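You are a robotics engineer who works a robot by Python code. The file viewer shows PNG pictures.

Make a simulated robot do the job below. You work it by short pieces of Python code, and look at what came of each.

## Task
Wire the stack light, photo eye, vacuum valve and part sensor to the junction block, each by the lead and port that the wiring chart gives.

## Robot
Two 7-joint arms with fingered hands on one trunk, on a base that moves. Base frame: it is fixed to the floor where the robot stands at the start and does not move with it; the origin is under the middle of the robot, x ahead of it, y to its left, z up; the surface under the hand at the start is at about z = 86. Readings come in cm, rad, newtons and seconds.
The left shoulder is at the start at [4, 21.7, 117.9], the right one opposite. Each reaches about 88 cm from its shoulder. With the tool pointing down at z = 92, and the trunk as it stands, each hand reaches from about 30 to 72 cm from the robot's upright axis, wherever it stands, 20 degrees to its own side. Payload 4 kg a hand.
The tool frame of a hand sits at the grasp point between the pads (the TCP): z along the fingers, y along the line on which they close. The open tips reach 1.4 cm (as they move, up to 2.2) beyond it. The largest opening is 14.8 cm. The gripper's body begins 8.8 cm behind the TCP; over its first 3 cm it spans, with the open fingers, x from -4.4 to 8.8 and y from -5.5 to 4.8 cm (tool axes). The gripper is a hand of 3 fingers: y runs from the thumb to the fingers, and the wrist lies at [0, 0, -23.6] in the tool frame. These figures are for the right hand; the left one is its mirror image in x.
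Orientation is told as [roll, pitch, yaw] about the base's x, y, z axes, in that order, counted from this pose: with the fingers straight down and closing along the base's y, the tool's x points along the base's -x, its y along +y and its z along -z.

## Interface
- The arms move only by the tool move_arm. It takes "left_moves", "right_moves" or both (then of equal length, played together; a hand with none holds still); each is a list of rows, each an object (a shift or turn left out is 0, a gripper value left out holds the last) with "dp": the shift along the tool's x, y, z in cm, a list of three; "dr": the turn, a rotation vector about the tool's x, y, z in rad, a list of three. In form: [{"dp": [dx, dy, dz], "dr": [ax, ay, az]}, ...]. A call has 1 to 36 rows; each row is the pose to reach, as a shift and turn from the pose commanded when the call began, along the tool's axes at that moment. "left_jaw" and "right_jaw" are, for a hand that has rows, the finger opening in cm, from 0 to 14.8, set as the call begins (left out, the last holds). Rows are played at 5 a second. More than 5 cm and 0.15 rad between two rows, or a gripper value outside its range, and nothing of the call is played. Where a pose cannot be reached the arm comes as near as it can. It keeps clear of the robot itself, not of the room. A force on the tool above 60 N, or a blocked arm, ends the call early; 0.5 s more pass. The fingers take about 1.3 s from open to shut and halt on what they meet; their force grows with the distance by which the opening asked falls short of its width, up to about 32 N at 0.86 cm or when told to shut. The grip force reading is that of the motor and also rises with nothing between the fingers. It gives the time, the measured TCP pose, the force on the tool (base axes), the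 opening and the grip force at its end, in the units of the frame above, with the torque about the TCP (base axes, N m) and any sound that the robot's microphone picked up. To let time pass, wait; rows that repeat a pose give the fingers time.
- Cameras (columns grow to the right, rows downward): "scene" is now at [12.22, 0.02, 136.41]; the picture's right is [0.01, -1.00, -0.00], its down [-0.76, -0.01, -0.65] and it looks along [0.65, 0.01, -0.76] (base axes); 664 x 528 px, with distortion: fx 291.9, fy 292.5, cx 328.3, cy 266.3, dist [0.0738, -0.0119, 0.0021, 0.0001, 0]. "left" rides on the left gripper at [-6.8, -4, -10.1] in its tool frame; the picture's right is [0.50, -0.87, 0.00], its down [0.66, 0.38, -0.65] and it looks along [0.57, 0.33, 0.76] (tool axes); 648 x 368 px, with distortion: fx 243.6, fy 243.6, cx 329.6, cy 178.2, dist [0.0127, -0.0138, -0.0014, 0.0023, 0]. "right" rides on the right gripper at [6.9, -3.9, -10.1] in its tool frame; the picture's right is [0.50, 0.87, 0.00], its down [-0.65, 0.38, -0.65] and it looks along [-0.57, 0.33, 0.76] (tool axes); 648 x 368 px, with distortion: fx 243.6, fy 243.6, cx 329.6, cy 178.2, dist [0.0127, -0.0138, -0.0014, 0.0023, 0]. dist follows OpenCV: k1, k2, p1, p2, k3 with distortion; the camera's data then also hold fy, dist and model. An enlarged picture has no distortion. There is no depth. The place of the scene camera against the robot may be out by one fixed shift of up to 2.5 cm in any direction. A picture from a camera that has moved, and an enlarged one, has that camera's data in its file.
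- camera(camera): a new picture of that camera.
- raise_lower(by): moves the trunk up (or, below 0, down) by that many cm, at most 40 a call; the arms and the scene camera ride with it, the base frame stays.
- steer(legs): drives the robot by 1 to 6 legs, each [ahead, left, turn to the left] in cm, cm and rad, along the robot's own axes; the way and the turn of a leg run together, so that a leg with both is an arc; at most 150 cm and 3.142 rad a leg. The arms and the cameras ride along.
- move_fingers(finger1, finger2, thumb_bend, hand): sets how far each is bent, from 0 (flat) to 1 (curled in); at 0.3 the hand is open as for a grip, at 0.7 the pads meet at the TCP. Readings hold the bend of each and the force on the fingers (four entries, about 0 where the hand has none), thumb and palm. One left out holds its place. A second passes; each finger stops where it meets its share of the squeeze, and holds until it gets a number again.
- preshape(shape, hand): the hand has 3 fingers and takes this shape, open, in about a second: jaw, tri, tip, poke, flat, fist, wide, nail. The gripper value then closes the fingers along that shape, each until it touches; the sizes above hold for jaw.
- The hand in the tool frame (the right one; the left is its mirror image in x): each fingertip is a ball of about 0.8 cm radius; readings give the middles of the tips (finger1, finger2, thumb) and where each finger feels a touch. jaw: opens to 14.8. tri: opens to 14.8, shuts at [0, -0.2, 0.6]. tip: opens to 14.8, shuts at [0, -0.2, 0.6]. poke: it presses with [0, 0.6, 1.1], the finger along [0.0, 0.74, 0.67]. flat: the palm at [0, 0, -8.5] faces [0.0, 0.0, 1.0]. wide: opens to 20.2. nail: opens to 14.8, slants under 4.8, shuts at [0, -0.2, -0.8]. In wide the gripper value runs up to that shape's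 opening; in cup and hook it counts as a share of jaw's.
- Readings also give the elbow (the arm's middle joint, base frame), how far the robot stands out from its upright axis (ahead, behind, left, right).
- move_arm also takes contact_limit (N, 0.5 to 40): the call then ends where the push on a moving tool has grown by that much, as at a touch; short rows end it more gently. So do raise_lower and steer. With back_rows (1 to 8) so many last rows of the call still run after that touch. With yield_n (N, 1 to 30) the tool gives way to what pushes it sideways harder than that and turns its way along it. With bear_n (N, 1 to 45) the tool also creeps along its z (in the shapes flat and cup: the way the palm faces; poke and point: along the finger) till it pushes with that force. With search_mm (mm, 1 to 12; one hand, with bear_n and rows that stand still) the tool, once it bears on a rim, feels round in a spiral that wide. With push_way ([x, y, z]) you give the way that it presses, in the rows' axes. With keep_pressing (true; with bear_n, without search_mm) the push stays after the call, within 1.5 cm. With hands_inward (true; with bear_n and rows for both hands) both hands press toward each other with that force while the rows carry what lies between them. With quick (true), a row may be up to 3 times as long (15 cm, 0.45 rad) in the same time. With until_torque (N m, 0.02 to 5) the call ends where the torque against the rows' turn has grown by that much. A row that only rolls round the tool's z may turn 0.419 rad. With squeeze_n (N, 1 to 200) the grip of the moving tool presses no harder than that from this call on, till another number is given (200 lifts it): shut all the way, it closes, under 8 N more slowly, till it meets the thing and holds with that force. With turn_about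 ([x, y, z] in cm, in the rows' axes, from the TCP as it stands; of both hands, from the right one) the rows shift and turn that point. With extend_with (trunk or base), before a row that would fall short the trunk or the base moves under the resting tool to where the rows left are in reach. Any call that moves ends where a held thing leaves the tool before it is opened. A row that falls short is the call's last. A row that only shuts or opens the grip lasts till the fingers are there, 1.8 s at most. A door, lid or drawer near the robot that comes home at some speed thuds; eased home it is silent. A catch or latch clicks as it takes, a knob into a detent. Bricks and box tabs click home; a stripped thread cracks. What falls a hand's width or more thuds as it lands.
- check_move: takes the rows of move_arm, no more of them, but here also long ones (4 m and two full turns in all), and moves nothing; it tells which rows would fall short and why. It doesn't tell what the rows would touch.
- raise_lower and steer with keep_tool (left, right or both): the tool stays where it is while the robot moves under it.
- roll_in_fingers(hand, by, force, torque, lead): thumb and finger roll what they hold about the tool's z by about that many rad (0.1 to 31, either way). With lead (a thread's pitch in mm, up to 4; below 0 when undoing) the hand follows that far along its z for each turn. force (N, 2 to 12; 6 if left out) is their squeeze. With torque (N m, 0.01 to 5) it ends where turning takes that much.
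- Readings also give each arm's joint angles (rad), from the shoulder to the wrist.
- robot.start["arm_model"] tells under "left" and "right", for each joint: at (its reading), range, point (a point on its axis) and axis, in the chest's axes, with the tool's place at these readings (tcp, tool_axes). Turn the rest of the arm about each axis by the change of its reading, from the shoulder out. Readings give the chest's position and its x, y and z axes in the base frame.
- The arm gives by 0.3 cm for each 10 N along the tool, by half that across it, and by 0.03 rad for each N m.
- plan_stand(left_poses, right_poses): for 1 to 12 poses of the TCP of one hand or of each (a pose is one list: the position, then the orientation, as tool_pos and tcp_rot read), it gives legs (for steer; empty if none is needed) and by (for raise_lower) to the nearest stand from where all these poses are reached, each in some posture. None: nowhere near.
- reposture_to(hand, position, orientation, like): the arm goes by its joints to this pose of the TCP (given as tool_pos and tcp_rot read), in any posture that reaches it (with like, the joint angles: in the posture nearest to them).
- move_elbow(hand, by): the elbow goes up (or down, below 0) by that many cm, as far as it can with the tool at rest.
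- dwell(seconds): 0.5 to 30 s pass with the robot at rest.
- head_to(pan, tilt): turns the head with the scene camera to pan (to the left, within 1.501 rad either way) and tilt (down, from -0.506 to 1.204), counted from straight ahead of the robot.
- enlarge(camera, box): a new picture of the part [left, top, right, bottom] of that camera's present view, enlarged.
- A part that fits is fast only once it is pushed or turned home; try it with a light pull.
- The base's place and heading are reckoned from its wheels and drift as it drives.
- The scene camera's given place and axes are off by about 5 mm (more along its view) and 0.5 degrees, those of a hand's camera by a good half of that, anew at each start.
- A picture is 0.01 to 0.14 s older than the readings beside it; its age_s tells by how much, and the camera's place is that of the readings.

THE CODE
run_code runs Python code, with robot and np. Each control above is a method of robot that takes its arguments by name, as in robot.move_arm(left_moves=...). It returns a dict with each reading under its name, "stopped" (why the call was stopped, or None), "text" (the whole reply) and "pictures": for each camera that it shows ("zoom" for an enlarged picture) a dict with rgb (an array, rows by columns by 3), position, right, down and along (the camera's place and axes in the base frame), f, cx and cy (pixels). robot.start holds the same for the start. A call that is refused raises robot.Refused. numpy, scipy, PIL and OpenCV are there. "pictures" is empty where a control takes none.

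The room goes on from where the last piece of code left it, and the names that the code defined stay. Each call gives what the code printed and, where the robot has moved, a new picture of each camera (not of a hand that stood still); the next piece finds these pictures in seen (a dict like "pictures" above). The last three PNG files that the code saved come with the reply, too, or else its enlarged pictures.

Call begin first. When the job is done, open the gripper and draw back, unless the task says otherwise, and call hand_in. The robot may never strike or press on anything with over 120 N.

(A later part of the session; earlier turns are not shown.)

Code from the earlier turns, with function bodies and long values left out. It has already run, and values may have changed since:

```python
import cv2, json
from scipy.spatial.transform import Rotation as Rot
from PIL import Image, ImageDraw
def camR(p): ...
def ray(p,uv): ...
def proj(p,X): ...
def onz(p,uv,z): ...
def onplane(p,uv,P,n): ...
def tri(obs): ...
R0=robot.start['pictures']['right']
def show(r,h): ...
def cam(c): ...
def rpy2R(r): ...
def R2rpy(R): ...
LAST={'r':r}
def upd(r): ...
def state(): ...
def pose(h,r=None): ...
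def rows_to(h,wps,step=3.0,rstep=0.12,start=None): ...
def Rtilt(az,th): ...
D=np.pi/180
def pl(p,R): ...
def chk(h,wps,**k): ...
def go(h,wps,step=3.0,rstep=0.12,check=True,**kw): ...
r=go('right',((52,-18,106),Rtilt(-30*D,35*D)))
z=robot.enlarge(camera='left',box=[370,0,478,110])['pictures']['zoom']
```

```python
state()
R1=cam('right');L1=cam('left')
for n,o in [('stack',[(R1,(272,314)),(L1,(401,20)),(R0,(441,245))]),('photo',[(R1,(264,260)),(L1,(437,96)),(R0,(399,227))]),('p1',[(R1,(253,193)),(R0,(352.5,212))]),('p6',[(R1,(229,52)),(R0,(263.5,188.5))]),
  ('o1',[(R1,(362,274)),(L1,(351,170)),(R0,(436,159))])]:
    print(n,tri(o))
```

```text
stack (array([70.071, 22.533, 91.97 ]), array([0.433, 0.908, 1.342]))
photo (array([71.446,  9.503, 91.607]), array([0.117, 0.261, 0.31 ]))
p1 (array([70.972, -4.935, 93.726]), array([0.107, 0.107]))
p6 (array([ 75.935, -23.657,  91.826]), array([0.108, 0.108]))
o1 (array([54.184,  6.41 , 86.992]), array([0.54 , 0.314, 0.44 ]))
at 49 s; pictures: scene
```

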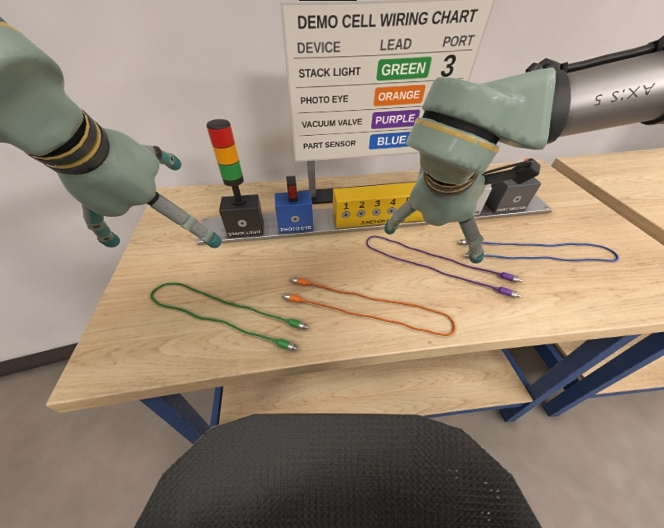

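```python
AZ=7.2*D
def linept(y): return np.array([70.1+(22.5-y)*np.tan(AZ),y,91.7])
SOCK={'stack':linept(22.3),'photo':linept(9.5),'vac':linept(-36.3),'part':linept(-49.2)}
for i in range(6): SOCK['p%d'%(i+1)]=linept(-4.1-i*3.9)
def axes(az=None):
    az=AZ if az is None else az
    return np.array([np.cos(az),np.sin(az),0]),np.array([-np.sin(az),np.cos(az),0]),np.array([0,0,1.])
def rectify(p,X,e1,e2,half,res):
    g=np.arange(-half,half+res/2,res); A,B=np.meshgrid(g,g)
    P=X+A[...,None]*e1+B[...,None]*e2
    uv=proj(p,P.reshape(-1,3)).reshape(len(g),len(g),2).astype(np.float32)
    return cv2.remap(p['rgb'],uv[...,0],uv[...,1],cv2.INTER_CUBIC),g
def detect(p,X,srch=1.4,res=0.025):
    a,l,u=axes(); img,g=rectify(p,X,-l,-u,srch+0.9,res)
    m=img.astype(np.float32).min(2)
    k=int(0.85/res); yy,xx=np.mgrid[-k:k+1,-k:k+1]*res; rr=np.hypot(xx,yy)
    T=np.clip((rr-0.3)/0.08+0.5,0,1).astype(np.float32); M=(rr<0.85).astype(np.float32)
    c=cv2.matchTemplate(m,T,cv2.TM_CCOEFF_NORMED,mask=M); c[~np.isfinite(c)]=0; c[c>1.001]=0
    j,i=np.unravel_index(c.argmax(),c.shape); sc=c.max(); di=dj=0
    if 0<i<c.shape[1]-1 and 0<j<c.shape[0]-1:
        di=0.5*(c[j,i-1]-c[j,i+1])/(c[j,i-1]-2*c[j,i]+c[j,i+1]); dj=0.5*(c[j-1,i]-c[j+1,i])/(c[j-1,i]-2*c[j,i]+c[j+1,i])
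    Y=X-l*(g[i+k]+di*res)-u*(g[j+k]+dj*res)
    im=img.copy(); cv2.drawMarker(im,(i+k,j+k),(255,0,0),cv2.MARKER_CROSS,10,1)
    return Y,sc,im
SZ={'scene':(664,528),'left':(648,368),'right':(648,368)}
def zoom_at(c,full,X,mag=6):
    W,H=SZ[c]; u,v=proj(full,X); w,h=W/mag/2,H/mag/2
    u=np.clip(u,w,W-w); v=np.clip(v,h,H-h)
    return robot.enlarge(camera=c,box=[int(round(u-w)),int(round(v-h)),int(round(u+w)),int(round(v+h))])['pictures']['zoom']
def inview(c,p,X,m=12):
    if (X-p['position'])@p['along']<3: return False
    d=X-p['position']
    if d@p['along']/np.linalg.norm(d)<0.5: return False
    u,v=proj(p,X); W,H=SZ[c]; return m<u<W-m and m<v<H-m
OBS=[]; VID=[0]
def survey(c,names=None,srch=1.4,thr=0.85,keep=True):
    full=cam(c); ims=[]; out={}; VID[0]+=1
    tp=pose(c) if c!='scene' else None
    for n in names or SOCK:
        X=SOCK[n]
        if not inview(c,full,X): continue
        d=X-full['position']
        if d@axes()[0]/np.linalg.norm(d)<0.2: continue
        z=zoom_at(c,full,X); Y,sc,im=detect(z,X,srch)
        im=cv2.resize(im,(110,110)); cv2.putText(im,'%s %.2f'%(n,sc),(2,12),0,0.42,(255,255,255) if sc>thr else (255,0,0),1); ims.append(im)
        if sc>thr:
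            v=camR(z).T@(Y-z['position']); 
            o=dict(c=c,n=n,v=v/v[2],pos=np.array(z['position']),R=camR(z),vid=VID[0],tool=tp)
            if keep: OBS.append(o)
            out[n]=o
    row=np.zeros((110,1100,3),np.uint8)
    if ims: row[:,:110*len(ims)]=np.hstack(ims)
    return out,row,full
rows=[survey(c,srch=1.6 if c!='scene' else 2.2)[1] for c in ['right','left','scene']]
Image.fromarray(np.vstack(rows)).save('m.png')
```

```text
at 49 s; pictures: m.png
```

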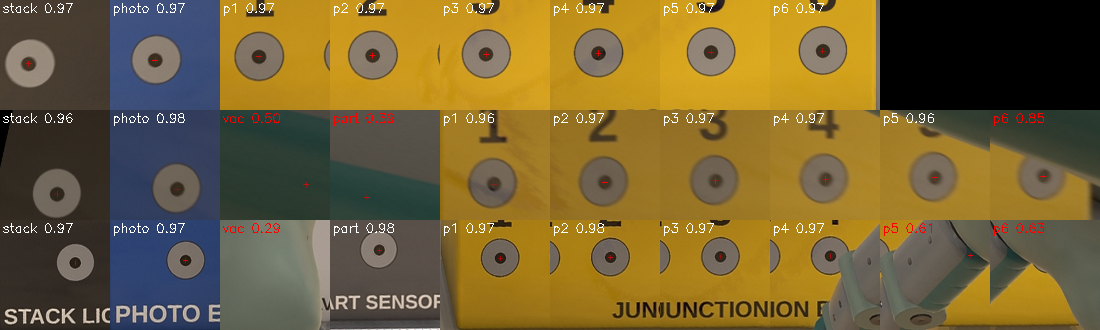

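```python
rows=[]
for p,az,th in [((55,-30,101),-30,40),((54,-42,103),-20,30),((52,-40,108),-65,20),((55,-25,100),25,40),((56,-8,101),7,30),((54,-4,100),-25,50)]:
    t=chk('right',[(p,Rtilt(az*D,th*D))])
    if not t.startswith('every'): print(p,t); continue
    r=go('right',(p,Rtilt(az*D,th*D))); state()
    rows.append(survey('right',thr=0.9)[1])
Image.fromarray(np.vstack(rows)).save('m.png')
```

```text
at 66 s; pictures: scene, right, m.png
```

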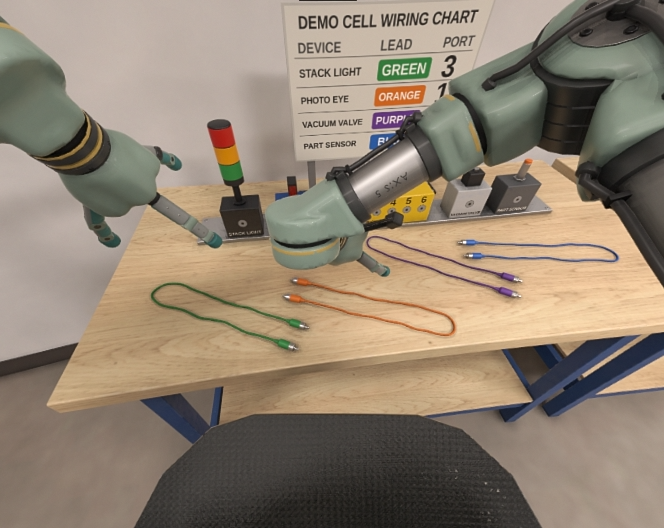

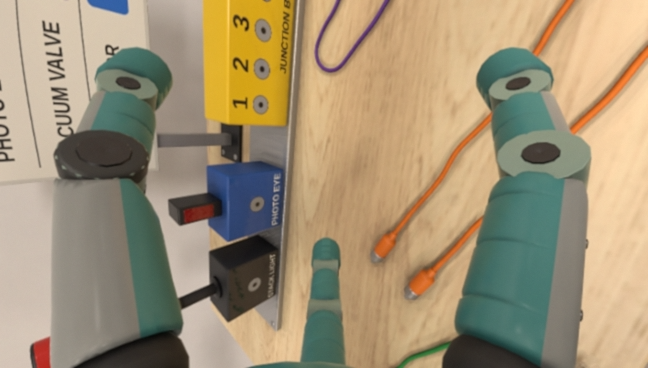

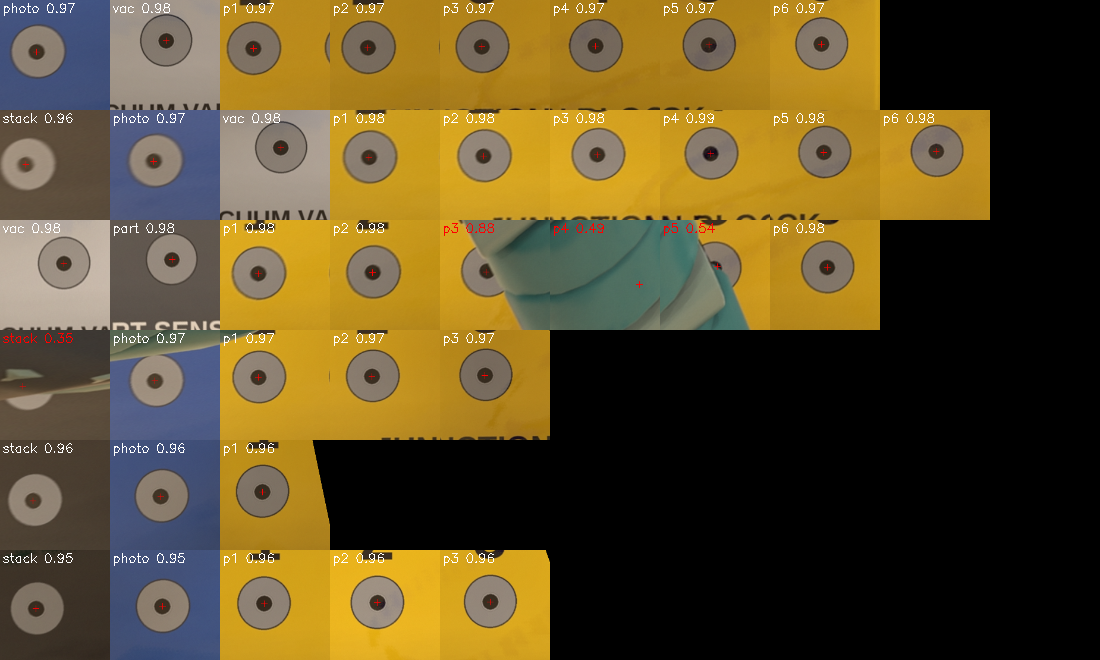

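```python
r=go('right',((50,-35,108),Rtilt(-20*D,30*D))); state()
rows=[survey('right',thr=0.9)[1]]
for p,az,th in [((54,20,101),40,40),((55,8,101),15,30),((55,-2,100),30,45),((52,8,108),75,20),((55,10,100),-15,40),((50,28,106),20,30)]:
    t=chk('left',[(p,Rtilt(az*D,th*D))])
    if not t.startswith('every'): print(p,t); continue
    r=go('left',(p,Rtilt(az*D,th*D))); state()
    rows.append(survey('left',thr=0.9)[1])
rows.append(survey('scene',srch=2.2,thr=0.9)[1])
Image.fromarray(np.vstack(rows)).save('m.png')
```

```text
at 86 s; pictures: scene, right, left, m.png
```

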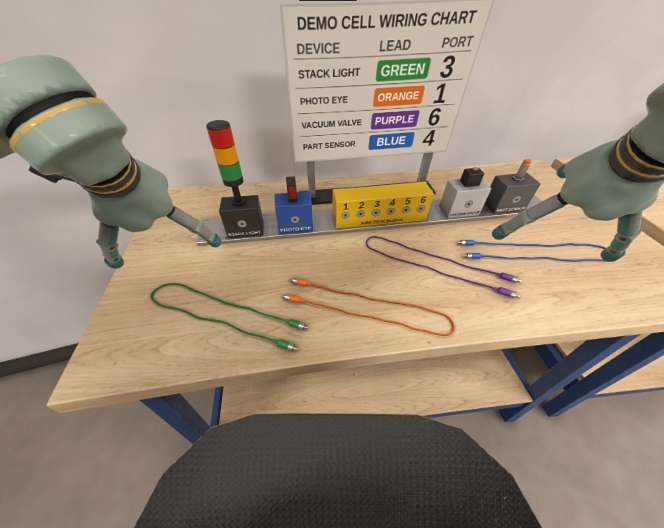

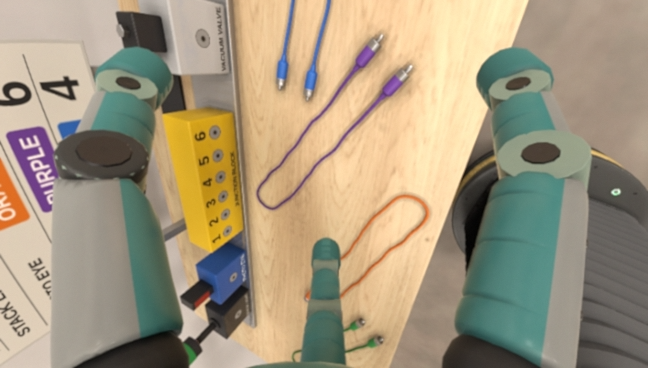

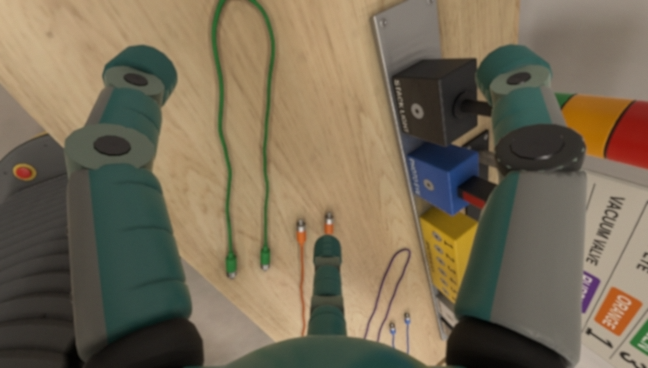

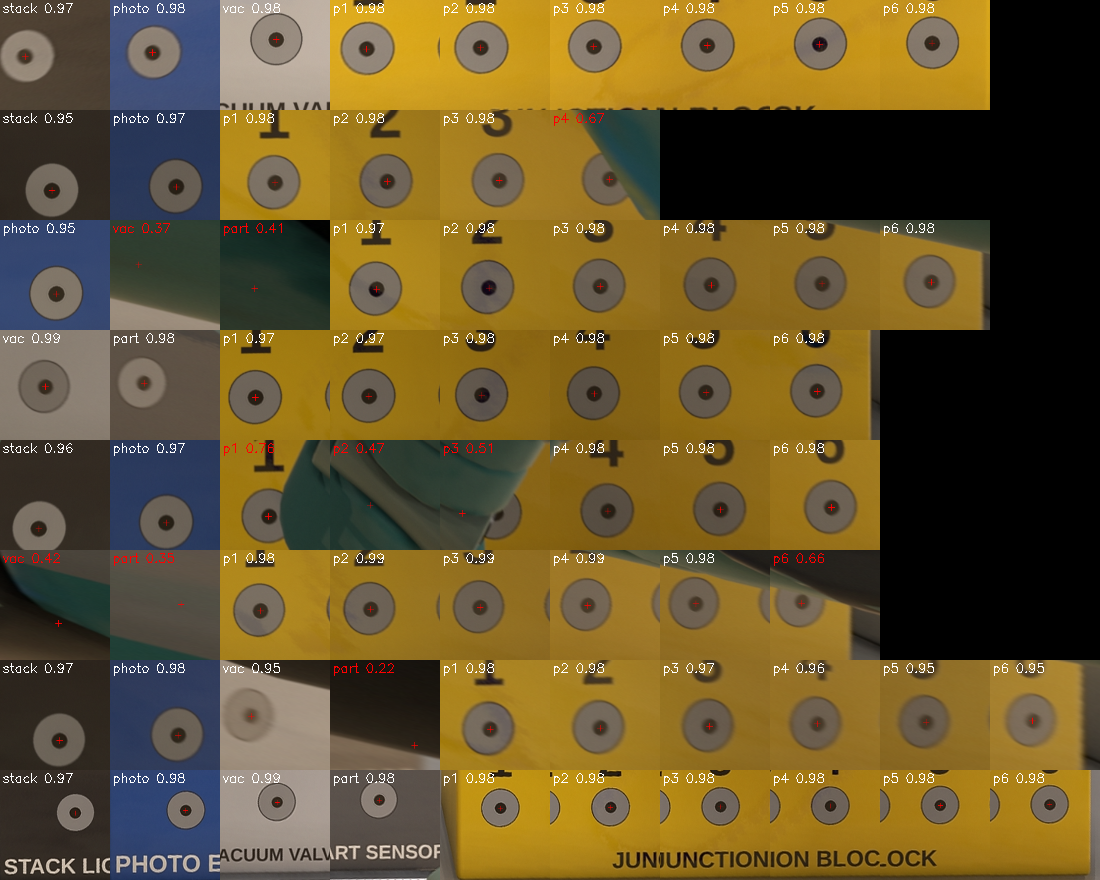

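```python
from scipy.optimize import least_squares
names=list(SOCK); cams=['right','left','scene']; vids=sorted({o['vid'] for o in OBS})
def fit(OBS,useview=True):
    def unpack(x):
        S=x[:30].reshape(10,3); C=x[30:51].reshape(3,7); V=x[51:].reshape(-1,6); return S,C,V
    def res(x,raw=False):
        S,C,V=unpack(x); out=[]
        for o in OBS:
            c=C[cams.index(o['c'])]; v=V[vids.index(o['vid'])]
            R=o['R']@Rot.from_rotvec(c[:3]+v[:3]).as_matrix(); t=o['pos']+(o['R']@c[3:6] if o['c']!='scene' else c[3:6])+v[3:]
            X=R.T@(S[names.index(o['n'])]-t)
            out+=list((X[:2]/X[2]*(1+c[6])-o['v'][:2])/0.0006)
        if raw: return np.array(out)
        for i,c in enumerate(C): out+=list(c[:3]/(0.006 if i<2 else 0.01))+list(c[3:6]/(0.35 if i<2 else 1.5))+[c[6]/0.003]
        for v in V: out+=list(v[:3]/(0.0015 if useview else 1e-5))+list(v[3:]/(0.05 if useview else 1e-4))
        return np.array(out)
    x0=np.r_[np.array([SOCK[n] for n in names]).ravel(),np.zeros(21+6*len(vids))]
    s=least_squares(res,x0,x_scale='jac'); S,C,V=unpack(s.x); rr=res(s.x,True)
    cov=np.linalg.inv(s.jac.T@s.jac)
    print('rms',rr.std()*0.0006,'max',abs(rr).max()*0.0006,'cost',s.cost)
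    return S,C,V,np.sqrt(np.diag(cov))
S,C,V,sd=fit(OBS)
for n,s,d in zip(names,S,sd[:30].reshape(10,3)): print(n,s,d)
print(np.c_[C[:,:3]/D,C[:,3:]]); print(sd[30:51].reshape(3,7))
print(np.c_[V[:,:3]/D,V[:,3:]])
```

```text
rms 0.00010889606390214339 max 0.00028150316401159836 cost 19.27968979494132
stack [69.173 22.225 91.556] [0.061 0.067 0.138]
photo [71.015  9.363 91.588] [0.052 0.064 0.132]
vac [ 77.551 -36.104  91.721] [0.081 0.074 0.144]
part [ 79.378 -48.941  91.772] [0.12  0.093 0.163]
p1 [72.866 -3.487 91.62 ] [0.048 0.065 0.13 ]
p2 [73.434 -7.441 91.631] [0.049 0.066 0.13 ]
p3 [ 74.    -11.396  91.643] [0.051 0.066 0.13 ]
p4 [ 74.576 -15.347  91.651] [0.054 0.068 0.132]
p5 [ 75.143 -19.303  91.662] [0.058 0.069 0.133]
p6 [ 75.715 -23.258  91.673] [0.062 0.07  0.135]
[[ 0.131  0.07  -0.16   0.3    0.194  0.448  0.002]
 [-0.262  0.288  0.005 -0.022  0.045  0.318  0.001]
 [-0.152  0.047 -0.251 -1.165  0.977 -0.414 -0.   ]]
[[0.002 0.002 0.002 0.088 0.095 0.132 0.002]
 [0.002 0.002 0.002 0.085 0.095 0.138 0.002]
 [0.009 0.003 0.002 0.444 0.193 0.581 0.003]]
[[ 0.039 -0.122 -0.007  0.035 -0.042  0.053]
 [ 0.08   0.06  -0.038  0.048 -0.026 -0.006]
 [-0.003  0.002 -0.002 -0.001 -0.001 -0.   ]
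 [ 0.068  0.013  0.03   0.023 -0.003 -0.031]
 [-0.066  0.029  0.047 -0.034 -0.009 -0.01 ]
 [-0.044  0.056 -0.019  0.006  0.058 -0.018]
 [-0.054  0.039 -0.028 -0.027  0.005 -0.01 ]
 [-0.005  0.012 -0.021 -0.001  0.019  0.   ]
 [ 0.005 -0.025 -0.043  0.014  0.005  0.016]
 [ 0.065  0.002  0.03  -0.01  -0.04   0.007]
 [-0.008  0.044 -0.05  -0.008  0.015  0.025]
 [ 0.029  0.019 -0.024 -0.007  0.043  0.013]
 [ 0.018  0.018  0.065  0.037 -0.039  0.015]
 [ 0.015 -0.008  0.     0.006 -0.004 -0.017]
 [-0.077 -0.037  0.025 -0.04   0.005 -0.017]
 [-0.073 -0.078  0.022 -0.041  0.012 -0.022]
 [-0.001 -0.001 -0.003 -0.     0.002 -0.   ]]
at 86 s; pictures: none, as the robot has not moved
```

```python
CAL={c:C[i].copy() for i,c in enumerate(cams)}
for n,s in zip(names,S): SOCK[n]=s.copy()
AZ=8.16*D
SOCK0={k:v.copy() for k,v in SOCK.items()}
def corr(c,p):
    q=dict(p); k=CAL[c]; R=camR(p); R2=R@Rot.from_rotvec(k[:3]).as_matrix()
    q['position']=np.array(p['position'])+(R@k[3:6] if c!='scene' else k[3:6])
    q['right'],q['down'],q['along']=R2.T; q['f']=p['f']*(1+k[6]); 
    if 'fy' in p: q['fy']=p['fy']*(1+k[6])
    q['cam']=c; return q
def C_(c): return corr(c,cam(c))
def Z_(c,X,mag=6,full=None): return corr(c,zoom_at(c,full or C_(c),np.array(X,float),mag))
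def save(im,name,scale=1):
    if scale!=1: im=cv2.resize(im,None,fx=scale,fy=scale,interpolation=cv2.INTER_CUBIC)
    Image.fromarray(im).save(name)
def topview(p,X,z,half=6,res=0.02):
    "orthophoto on plane z, up=+x, right=-y, with 1 cm ticks"
    X=np.array([round(X[0]),round(X[1]),z]); img,g=rectify(p,X,np.array([0,-1.,0]),np.array([-1.,0,0]),half,res); img=img.copy()
    for k in range(-int(half),int(half)+1):
        i=int(round((k+half)/res))
        cv2.putText(img,'%d'%(X[1]-k),(i+2,12),0,0.4,(0,0,0),1); cv2.putText(img,'%d'%(X[0]-k),(2,i-2),0,0.4,(0,0,0),1)
        for m in range(-int(half),int(half)+1):
            cv2.drawMarker(img,(i,int(round((m+half)/res))),(255,255,255),cv2.MARKER_CROSS,5,1)
    return img
r=go('right',((50,-3,101),Rtilt(50*D,25*D))); state()
X=np.array([52.5,7,86.8])
zr=Z_('right',X,4); zl=Z_('left',X,5); zs=Z_('scene',X,6)
save(np.hstack([topview(z,X,86.8) for z in (zr,zl,zs)]),'m.png')
```

```text
at 89 s; pictures: scene, right, m.png
```

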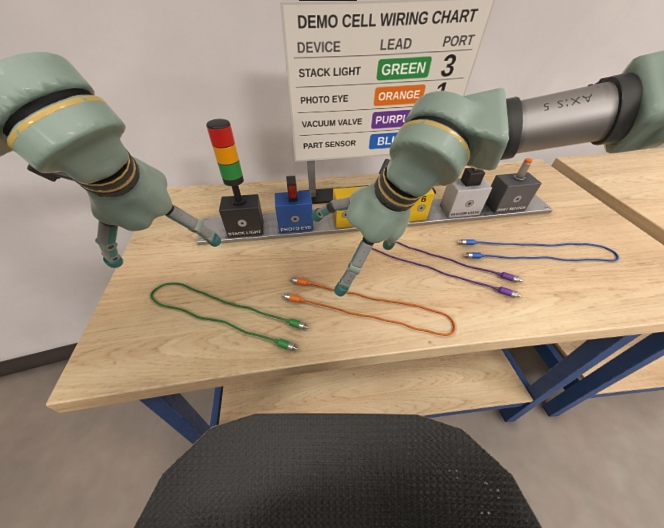

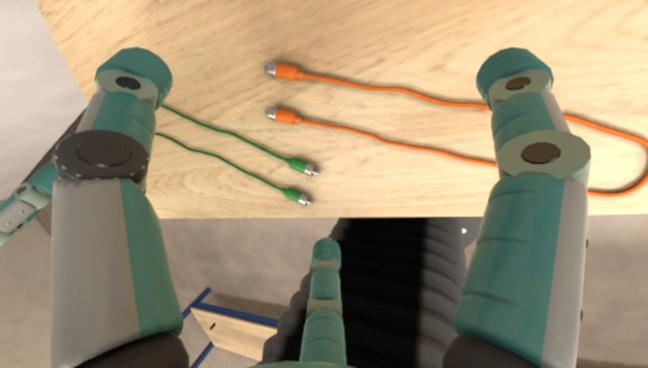

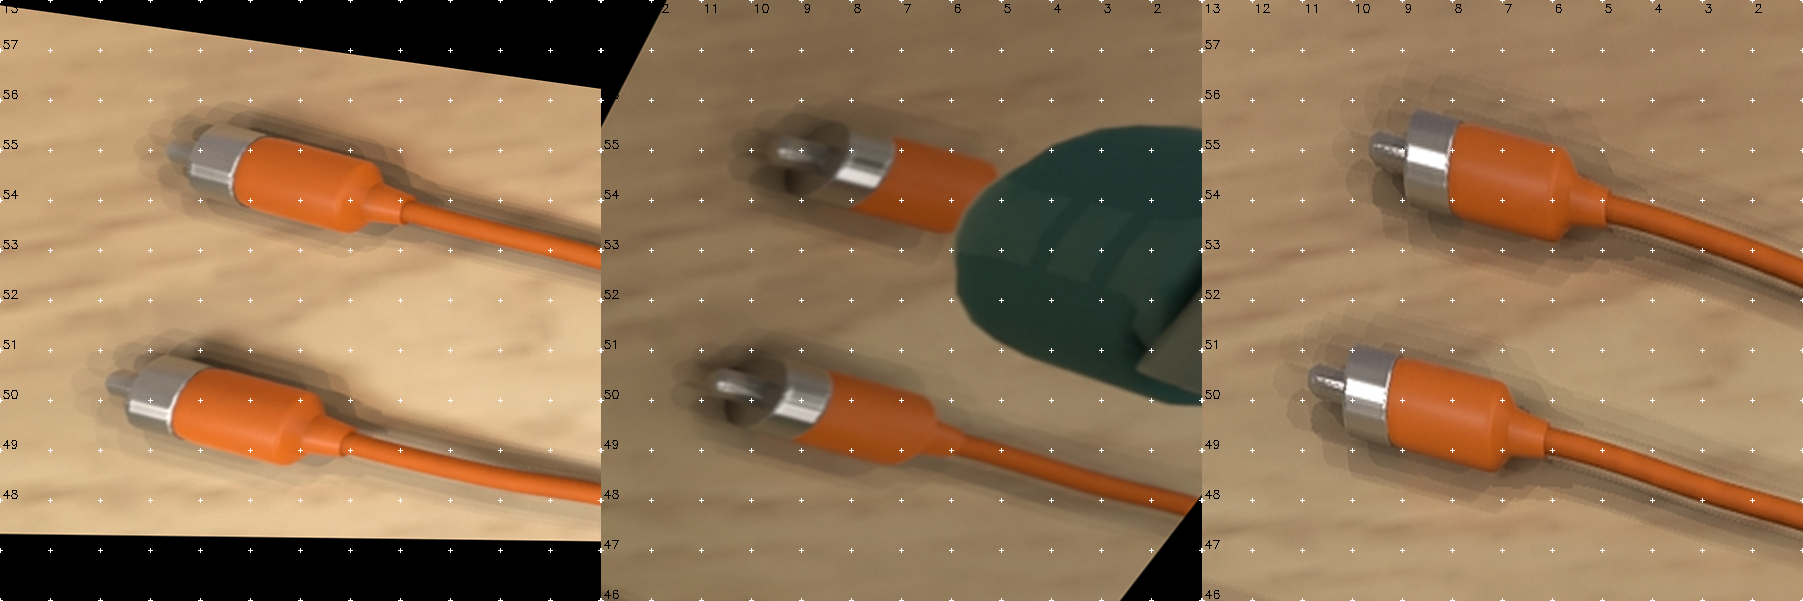

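```python
PROF=[(0,0.0),(0.07,0.17),(0.25,0.25),(1.0,0.25),(1.0,0.74),(1.85,0.74),(1.85,0.75),(3.85,0.75),(4.15,0.38),(4.95,0.25)]
def draw_plug(p,tip,a,img=None,col=(255,0,255)):
    img=p['rgb'].copy() if img is None else img
    a=np.array(a)/np.linalg.norm(a); tip=np.array(tip)
    v=tip-2*a-p['position']; e1=np.cross(a,v); e1/=np.linalg.norm(e1); e2=np.cross(a,e1)
    for sg in (1,-1):
        uv=proj(p,[tip-s*a+sg*r*e1 for s,r in PROF]); cv2.polylines(img,[np.int32(uv*16)],False,col,1,cv2.LINE_AA,4)
    if e2@v>0: e2=-e2
    t=np.linspace(0,np.pi,20)
    for s,r in [(1.0,0.74),(1.85,0.75),(4.95,0.25)]:
        uv=proj(p,tip-s*a+r*(np.outer(np.cos(t),e1)+np.outer(np.sin(t),e2))); cv2.polylines(img,[np.int32(uv*16)],False,col,1,cv2.LINE_AA,4)
    return img
G=np.array([0,0.9,0.62])
def dirv(az,el=0): return np.array([np.cos(az)*np.cos(el),np.sin(az)*np.cos(el),np.sin(el)])
def tcp_for(Pg,R): return np.array(Pg)-R@G
tip=np.array([55.03,9.63,86.78]); az=np.arctan2(9.63-4.92,55.03-53.83); print(az/D)
a=dirv(az); TH=30*D
Rg=Rtilt(az,TH); Pg=tip-3.1*a
r=upd(robot.move_fingers(hand='right',thumb_bend=1.0))
r=upd(robot.move_fingers(hand='right',finger1=0.6,finger2=0.6)); print(r['right_fingertips'])
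print(chk('right',[(tcp_for(Pg+[0,0,6],Rg),Rg),(tcp_for(Pg,Rg),Rg)]))
r=go('right',[(tcp_for(Pg+[0,0,6],Rg),Rg)]); r=go('right',[(tcp_for(Pg+[0,0,2.2],Rg),Rg)],step=1.5); show(r,'right')
state()
ims=[]
for c,m in [('right',3),('left',4),('scene',6)]:
    z=Z_(c,Pg+[0,0,1],m); ims.append(draw_plug(z,tip,a)[:372,:648] if c!='scene' else draw_plug(z,tip,a)[78:450,:648])
save(np.hstack(ims),'m.png')
```

```text
75.70644188695258
[[2.39, 1.37, 0.58], [-2.44, 1.47, 0.71], [-0.07, 2.83, -4.22]]
every row is in reach
right fingertips at the last pose, as now bent (base frame): [[56.5, 5.8, 86.6], [51.9, 7.0, 86.5], [53.3, 2.9, 90.1]]
None pos [54.48, 7.16, 89.86] rot [-0.526, 0.001, 2.889] F [-0.5, -0.2, -0.8] T [0.01, 0.0, -0.03] w 3.68 gf 0.1 
   bend [0.6, 0.6, 1.0] tips [[2.29, 1.49, 0.64], [-2.33, 1.33, 0.6], [-0.06, 2.76, -3.85]] ff [0.0, 0.0, 0.0, 0.1, 0.0, 0.1]
at 96 s; pictures: scene, right, m.png
```

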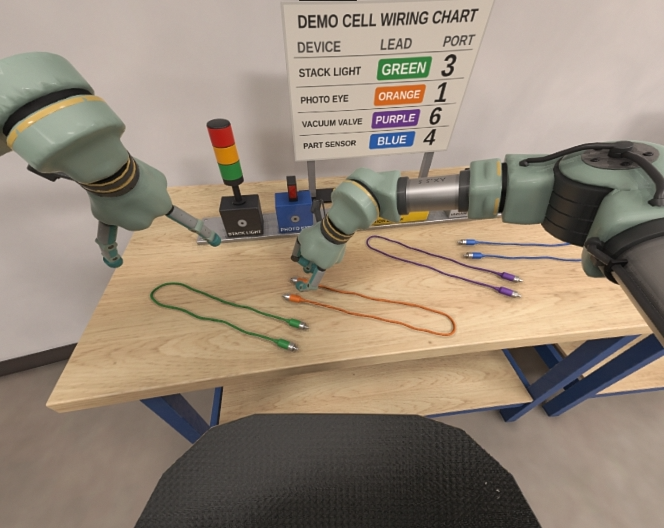

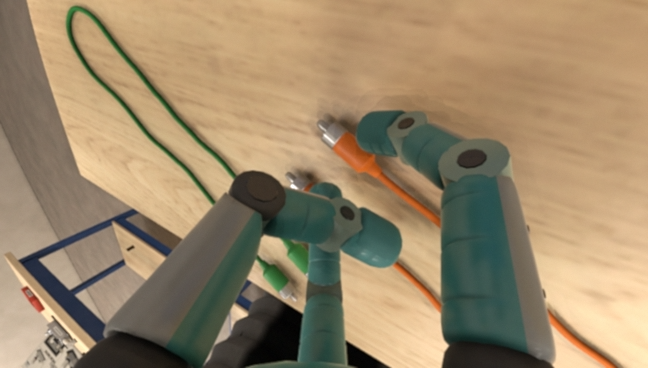

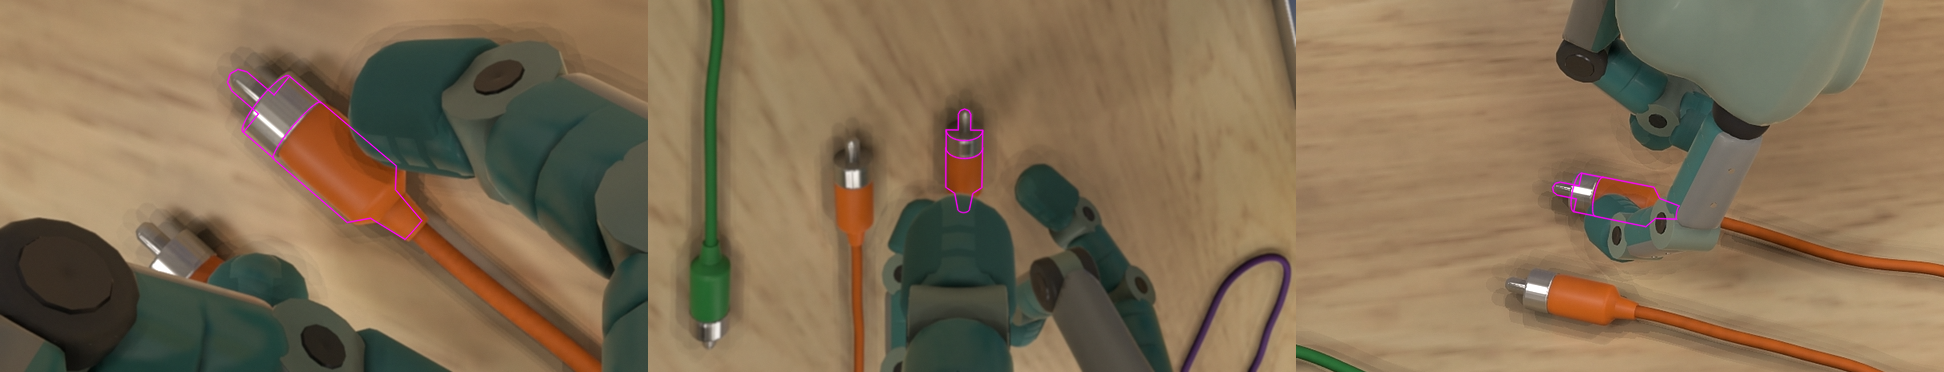

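```python
r=upd(robot.move_fingers(hand='right',finger1=0.615,finger2=0.615)); print(r['right_fingertips'])
r=go('right',[(tcp_for(Pg+[0,0,0.6],Rg),Rg)],step=0.6,contact_limit=3); show(r,'right')
r=go('right',[(tcp_for(Pg+[0,0,-0.3],Rg),Rg)],step=0.1,contact_limit=2); show(r,'right')
state(); show(LAST['r'],'right')
def tips(h,r=None):
    r=r or LAST['r']; p,R=pose(h,r); return p+np.array(r[h+'_fingertips'])@R.T
print(tips('right'))
def views(X,specs,model=None,name='m.png'):
    ims=[];zs=[]
    for c,m in specs:
        z=Z_(c,X,m); zs.append(z); im=draw_plug(z,*model) if model else z['rgb']
        ims.append(im[:372,:648] if c!='scene' else im[78:450,:648])
    save(np.hstack(ims),name); return zs
zs=views(Pg,[('right',3),('left',4),('scene',6)],(tip,a))
```

```text
[[2.05, 1.27, 0.59], [-2.24, 1.28, 0.66], [-0.06, 2.76, -3.85]]
None pos [54.32, 7.22, 88.44] rot [-0.526, 0.003, 2.891] F [0.5, -0.1, 1.1] T [0.0, -0.02, 0.02] w 3.63 gf 0.1 
   bend [0.61, 0.61, 0.99] tips [[2.05, 1.27, 0.59], [-2.24, 1.28, 0.66], [-0.06, 2.76, -3.85]] ff [0.0, 0.1, 0.1, 0.1, 0.1, 0.0]
!! stopped in row 7 (right hand): the force on the tool changed by as much as was asked; the commanded pose now lies on the row's line, as far along as the tool got err [-0.119  0.261 -0.753] 0.003
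stopped in row 7 (right hand): the force on the tool changed by as much as was asked; the commanded pose now lies on the row's line, as far along as the tool got pos [54.5, 6.82, 88.22] rot [-0.524, 0.003, 2.891] F [-0.1, 0.8, 0.7] T [0.0, 0.02, 0.01] w 3.67 gf 0.1 
   bend [0.61, 0.61, 1.0] tips [[2.05, 1.27, 0.59], [-2.08, 1.18, 0.6], [-0.06, 2.76, -3.85]] ff [0.6, 0.3, 0.0, 0.0, 0.0, 0.0]
None pos [54.35, 7.0, 88.06] rot [-0.521, 0.002, 2.891] F [0.6, -0.1, 0.8] T [-0.01, 0.02, 0.0] w 3.66 gf 0.6 
   bend [0.61, 0.61, 1.0] tips [[2.18, 1.13, 0.67], [-2.2, 1.31, 0.59], [-0.06, 2.76, -3.85]] ff [0.0, 0.7, 0.1, 0.1, 0.0, 0.0]
[[56.304  5.832 86.921]
 [52.012  6.729 86.892]
 [53.219  2.84  90.025]]
at 101 s; pictures: scene, right, m.png
```

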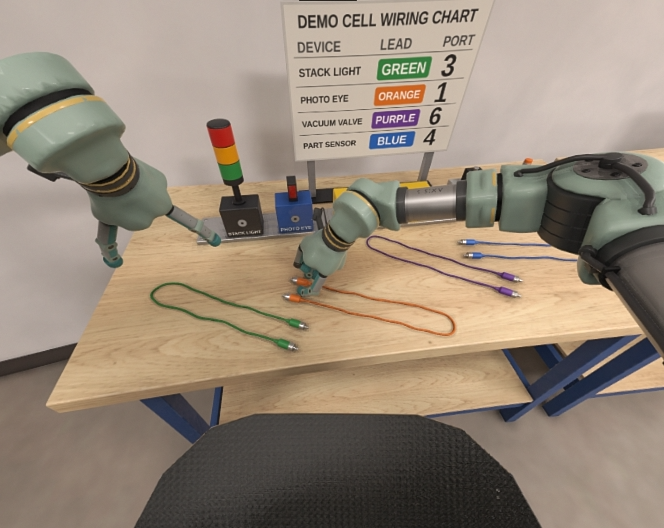

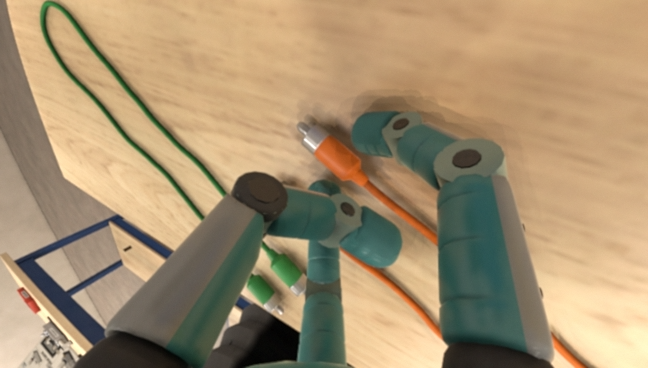

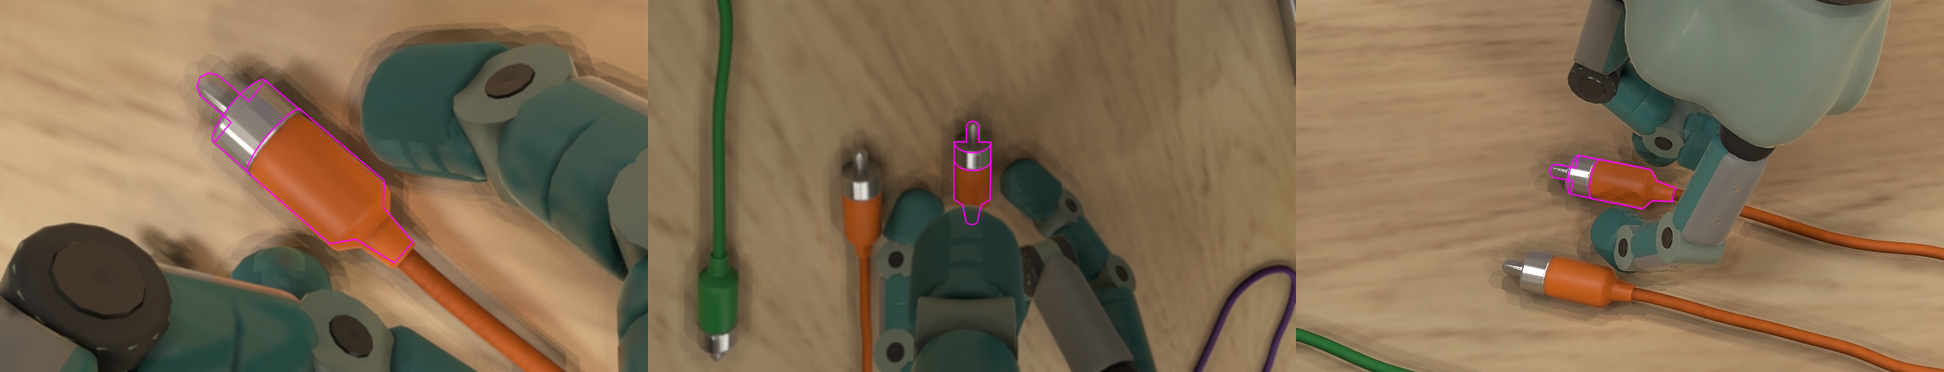

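```python
def rel(h,d,rv=(0,0,0),step=1.0,rstep=0.1,about=None,hold=0,**kw):
    "world shift d and world rotation vector rv (about tool-frame point 'about'), relative to the commanded pose"
    p,R=pose(h); d=np.array(d,float); rv=np.array(rv,float)
    n=max(1,int(np.ceil(max(np.linalg.norm(d)/step,np.linalg.norm(rv)/rstep)-1e-6))); assert n+hold<=36
    A=np.zeros(3) if about is None else np.array(about); rows=[]
    for i in range(1,n+1):
        w=R.T@rv*i/n; dp=R.T@d*i/n+A-Rot.from_rotvec(w).apply(A)
        rows.append({'dp':[float(x) for x in dp],'dr':[float(x) for x in w]})
    rows+=[rows[-1]]*hold
    r=upd(robot.move_arm(**{h+'_moves':rows},**kw))
    if r['stopped']: print('!!',r['stopped'])
    return r
def fing(h,b,**k):
    r=upd(robot.move_fingers(hand=h,finger1=b,finger2=b,**k)); return r
r=rel('right',[0,0,0],squeeze_n=30)
r=fing('right',0.636); show(r,'right'); print(tips('right'))
r=rel('right',[0,0,-0.2],step=0.05,hold=2,contact_limit=2); show(r,'right'); print(tips('right'))
zs=views(Pg,[('right',3),('left',4),('scene',6)],(tip,a))
```

```text
None pos [54.34, 7.03, 88.04] rot [-0.521, 0.0, 2.891] F [-0.3, 0.4, 0.4] T [0.01, 0.0, 0.02] w 3.58 gf 0.0 
   bend [0.63, 0.63, 0.99] tips [[1.81, 1.02, 0.6], [-1.84, 1.21, 0.64], [-0.06, 2.76, -3.85]] ff [0.1, 0.0, 0.1, 0.0, 0.1, 0.0]
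[[55.948  6.013 87.012]
 [52.376  6.778 86.883]
 [53.213  2.869 90.005]]
!! stopped in row 5 (right hand): the force on the tool changed by as much as was asked; the commanded pose now lies on the row's line, as far along as the tool got
stopped in row 5 (right hand): the force on the tool changed by as much as was asked; the commanded pose now lies on the row's line, as far along as the tool got pos [54.38, 7.01, 88.06] rot [-0.524, 0.001, 2.892] F [0.6, -0.4, 3.0] T [0.01, 0.0, 0.04] w 3.55 gf 1.6 
   bend [0.63, 0.63, 1.0] tips [[1.72, 1.13, 0.56], [-1.74, 0.93, 0.68], [-0.06, 2.76, -3.85]] ff [1.3, 1.9, 0.0, 0.1, 0.1, 0.0]
[[55.875  5.908 87.011]
 [52.58   6.989 87.004]
 [53.254  2.843 90.012]]
at 104 s; pictures: scene, m.png
```

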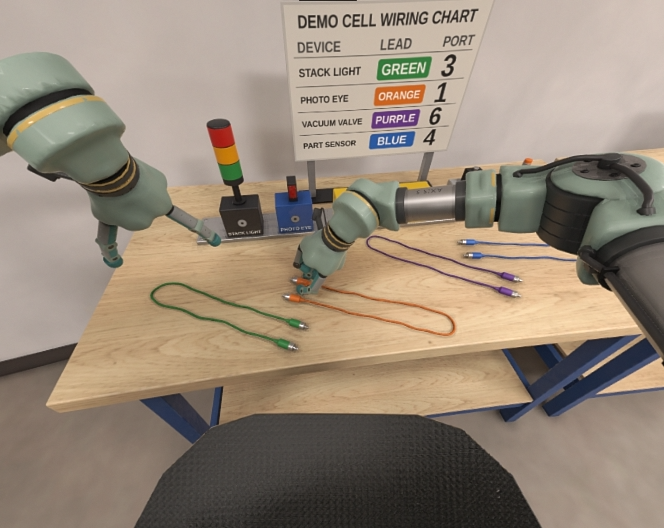

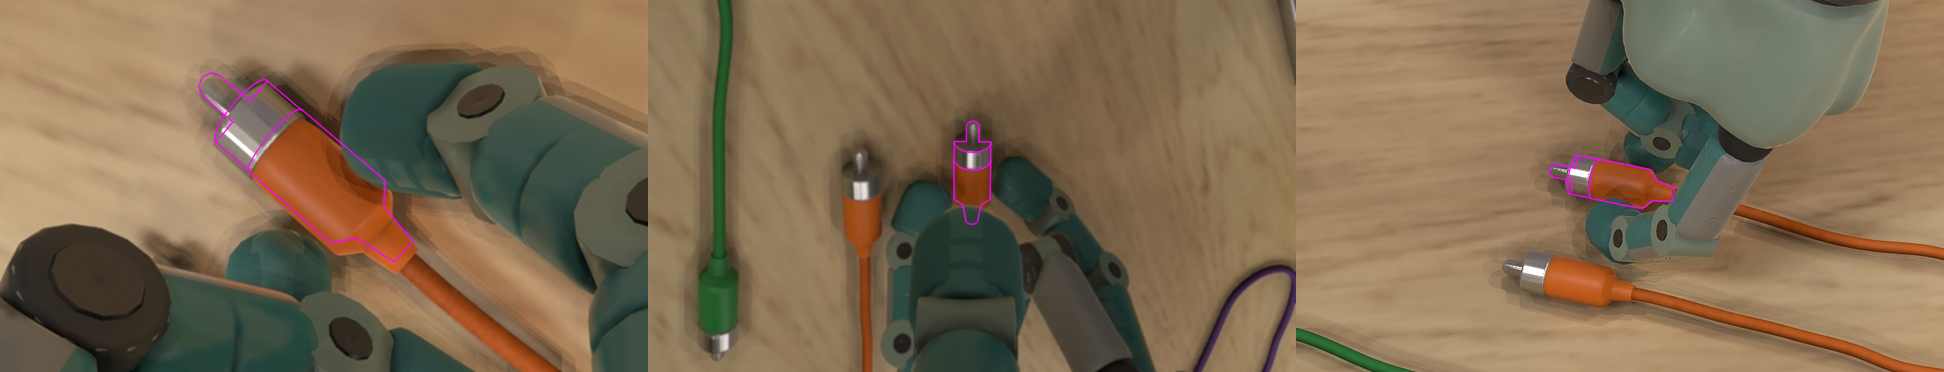

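```python
r=fing('right',0.70); show(r,'right'); print(tips('right')); print(r['text'][-900:])
zs=views(Pg,[('right',3),('left',4),('scene',6)],(tip,a))
```

```text
None pos [54.31, 7.03, 88.11] rot [-0.521, 0.0, 2.892] F [-1.5, -1.1, 1.8] T [0.02, 0.0, 0.01] w 3.8 gf 4.0 
   bend [0.65, 0.65, 0.99] tips [[1.32, 0.63, 0.83], [-1.23, 0.59, 0.92], [-0.06, 2.76, -3.85]] ff [2.4, 4.4, 0.0, 0.0, 0.0, 0.1]
[[55.556  6.575 87.077]
 [53.105  7.282 87.018]
 [53.187  2.868 90.075]]
94, -2.36, 1.759, 1.07]
left_elbow: [25.56, 49.1, 128.41]
right_tool_pos: [54.31, 7.03, 88.11]
right_tcp_rot: [-0.521, 0.0, 2.892]
right_force: [-1.5, -1.1, 1.8]
right_mean force: [0.03, -0.61, 2.43]
right_ft_torque: [0.02, 0.0, 0.01]
right_grip_width: 3.8
right_grasp_force: 4.0
right_shape: fingers
right_bend: [0.65, 0.65, 0.99]
right_finger forces: [2.4, 4.4, 0.0, 0.0, 0.0, 0.1]
right_fingertips: [[1.32, 0.63, 0.83], [-1.23, 0.59, 0.92], [-0.06, 2.76, -3.85]]
right_touch: [[0.71, 0.67, 0.94], [-0.88, 0.84, 1.32], -]
right_joint angles: [1.567, 0.278, -1.868, 1.536, -1.752, 0.874, -0.316]
right_elbow: [40.22, -29.01, 116.79]
trunk travel left (down, up): [-35.0, 15.6]
robot x, y, heading: [0.14, 0.49, -0.001]
stands out: [63.1, 27.6, 56.2, 35.9]
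chest position: [0.54, 0.02, 117.75]
chest axes: [[1.0, 0.0, -0.0044], [0.0, 1.0, -0.0009], [0.0044, 0.0009, 1.0]]
head pan, tilt: [0.0, 0.799]
at 105 s; pictures: scene, m.png
```

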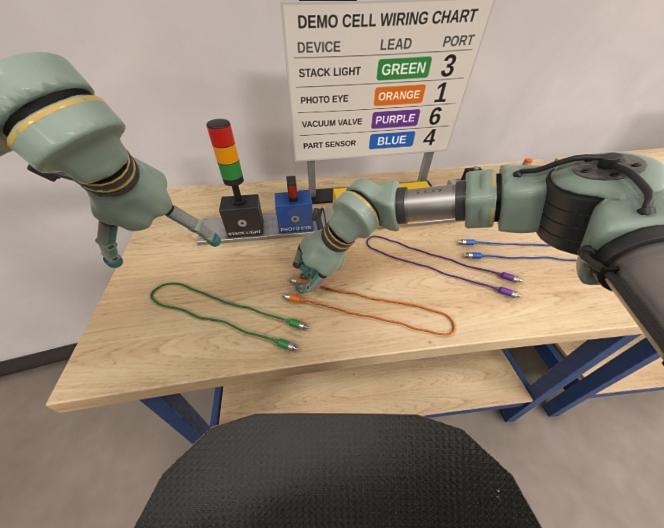

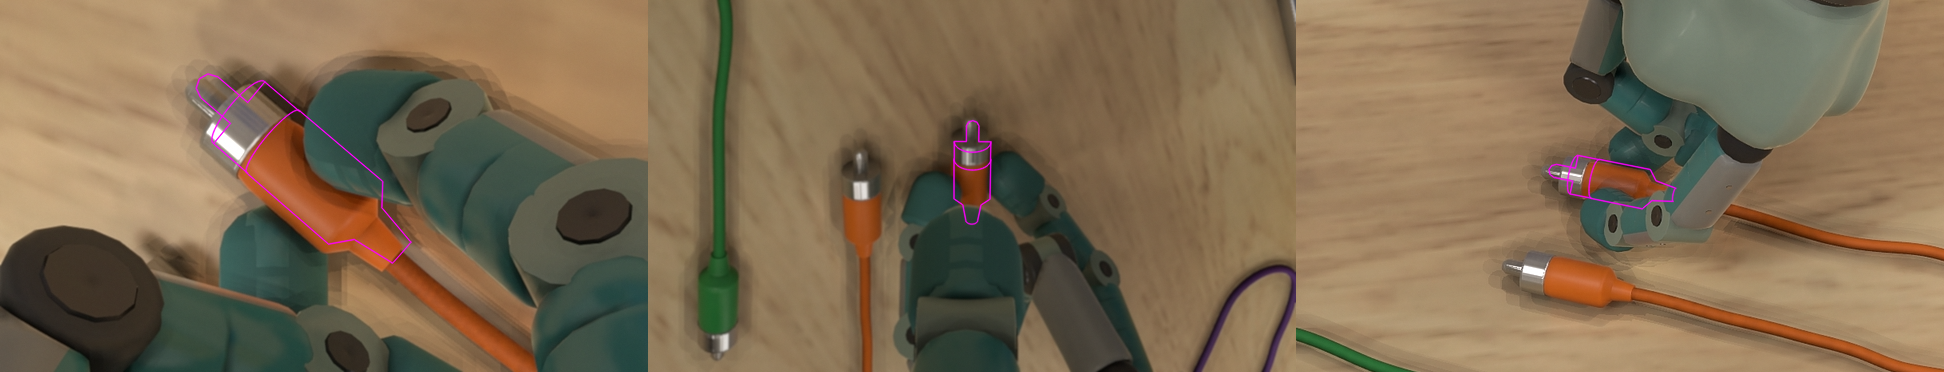

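```python
def fs(r,h): print('bend',r[h+'_bend'],'ff',r[h+'_finger forces'],'gf',r[h+'_grasp_force'],'tips',r[h+'_fingertips'][:2],'touch',r.get(h+'_touch'),'F',r.get(h+'_mean force'))
fs(state(),'right')
for b in [0.73,0.76]:
    r=fing('right',b); fs(r,'right')
fs(state(),'right')
zs=views(Pg,[('right',3),('left',6),('scene',6)],(tip,a))
```

```text
bend [0.65, 0.65, 1.0] ff [2.4, 4.4, 0.1, 0.1, 0.1, 0.1] gf 3.9 tips [[1.4, 0.56, 0.8], [-1.23, 0.59, 0.92]] touch [[0.73, 0.7, 0.94], [-0.82, 0.79, 1.32], None] F [-0.16, -1.13, 2.38]
bend [0.67, 0.67, 1.0] ff [7.1, 7.6, 0.0, 0.0, 0.0, 0.0] gf 7.3 tips [[1.19, 0.27, 0.73], [-1.2, 0.3, 0.75]] touch [[0.67, 0.45, 0.86], [-0.7, 0.3, 0.81], None] F [-0.18, -0.24, 0.72]
bend [0.68, 0.68, 1.0] ff [9.6, 10.1, 0.0, 0.0, 0.0, 0.0] gf 9.6 tips [[1.09, 0.16, 0.63], [-1.15, 0.08, 0.65]] touch [[0.63, 0.36, 0.77], [-0.68, 0.18, 0.74], None] F [-0.09, -0.05, 0.08]
bend [0.68, 0.68, 1.0] ff [9.7, 10.0, 0.1, 0.0, 0.0, 0.0] gf 10.3 tips [[1.09, 0.16, 0.63], [-1.15, 0.08, 0.65]] touch [[0.64, 0.25, 0.82], [-0.69, 0.21, 0.77], None] F [0.32, -0.08, -0.07]
at 108 s; pictures: scene, m.png
```

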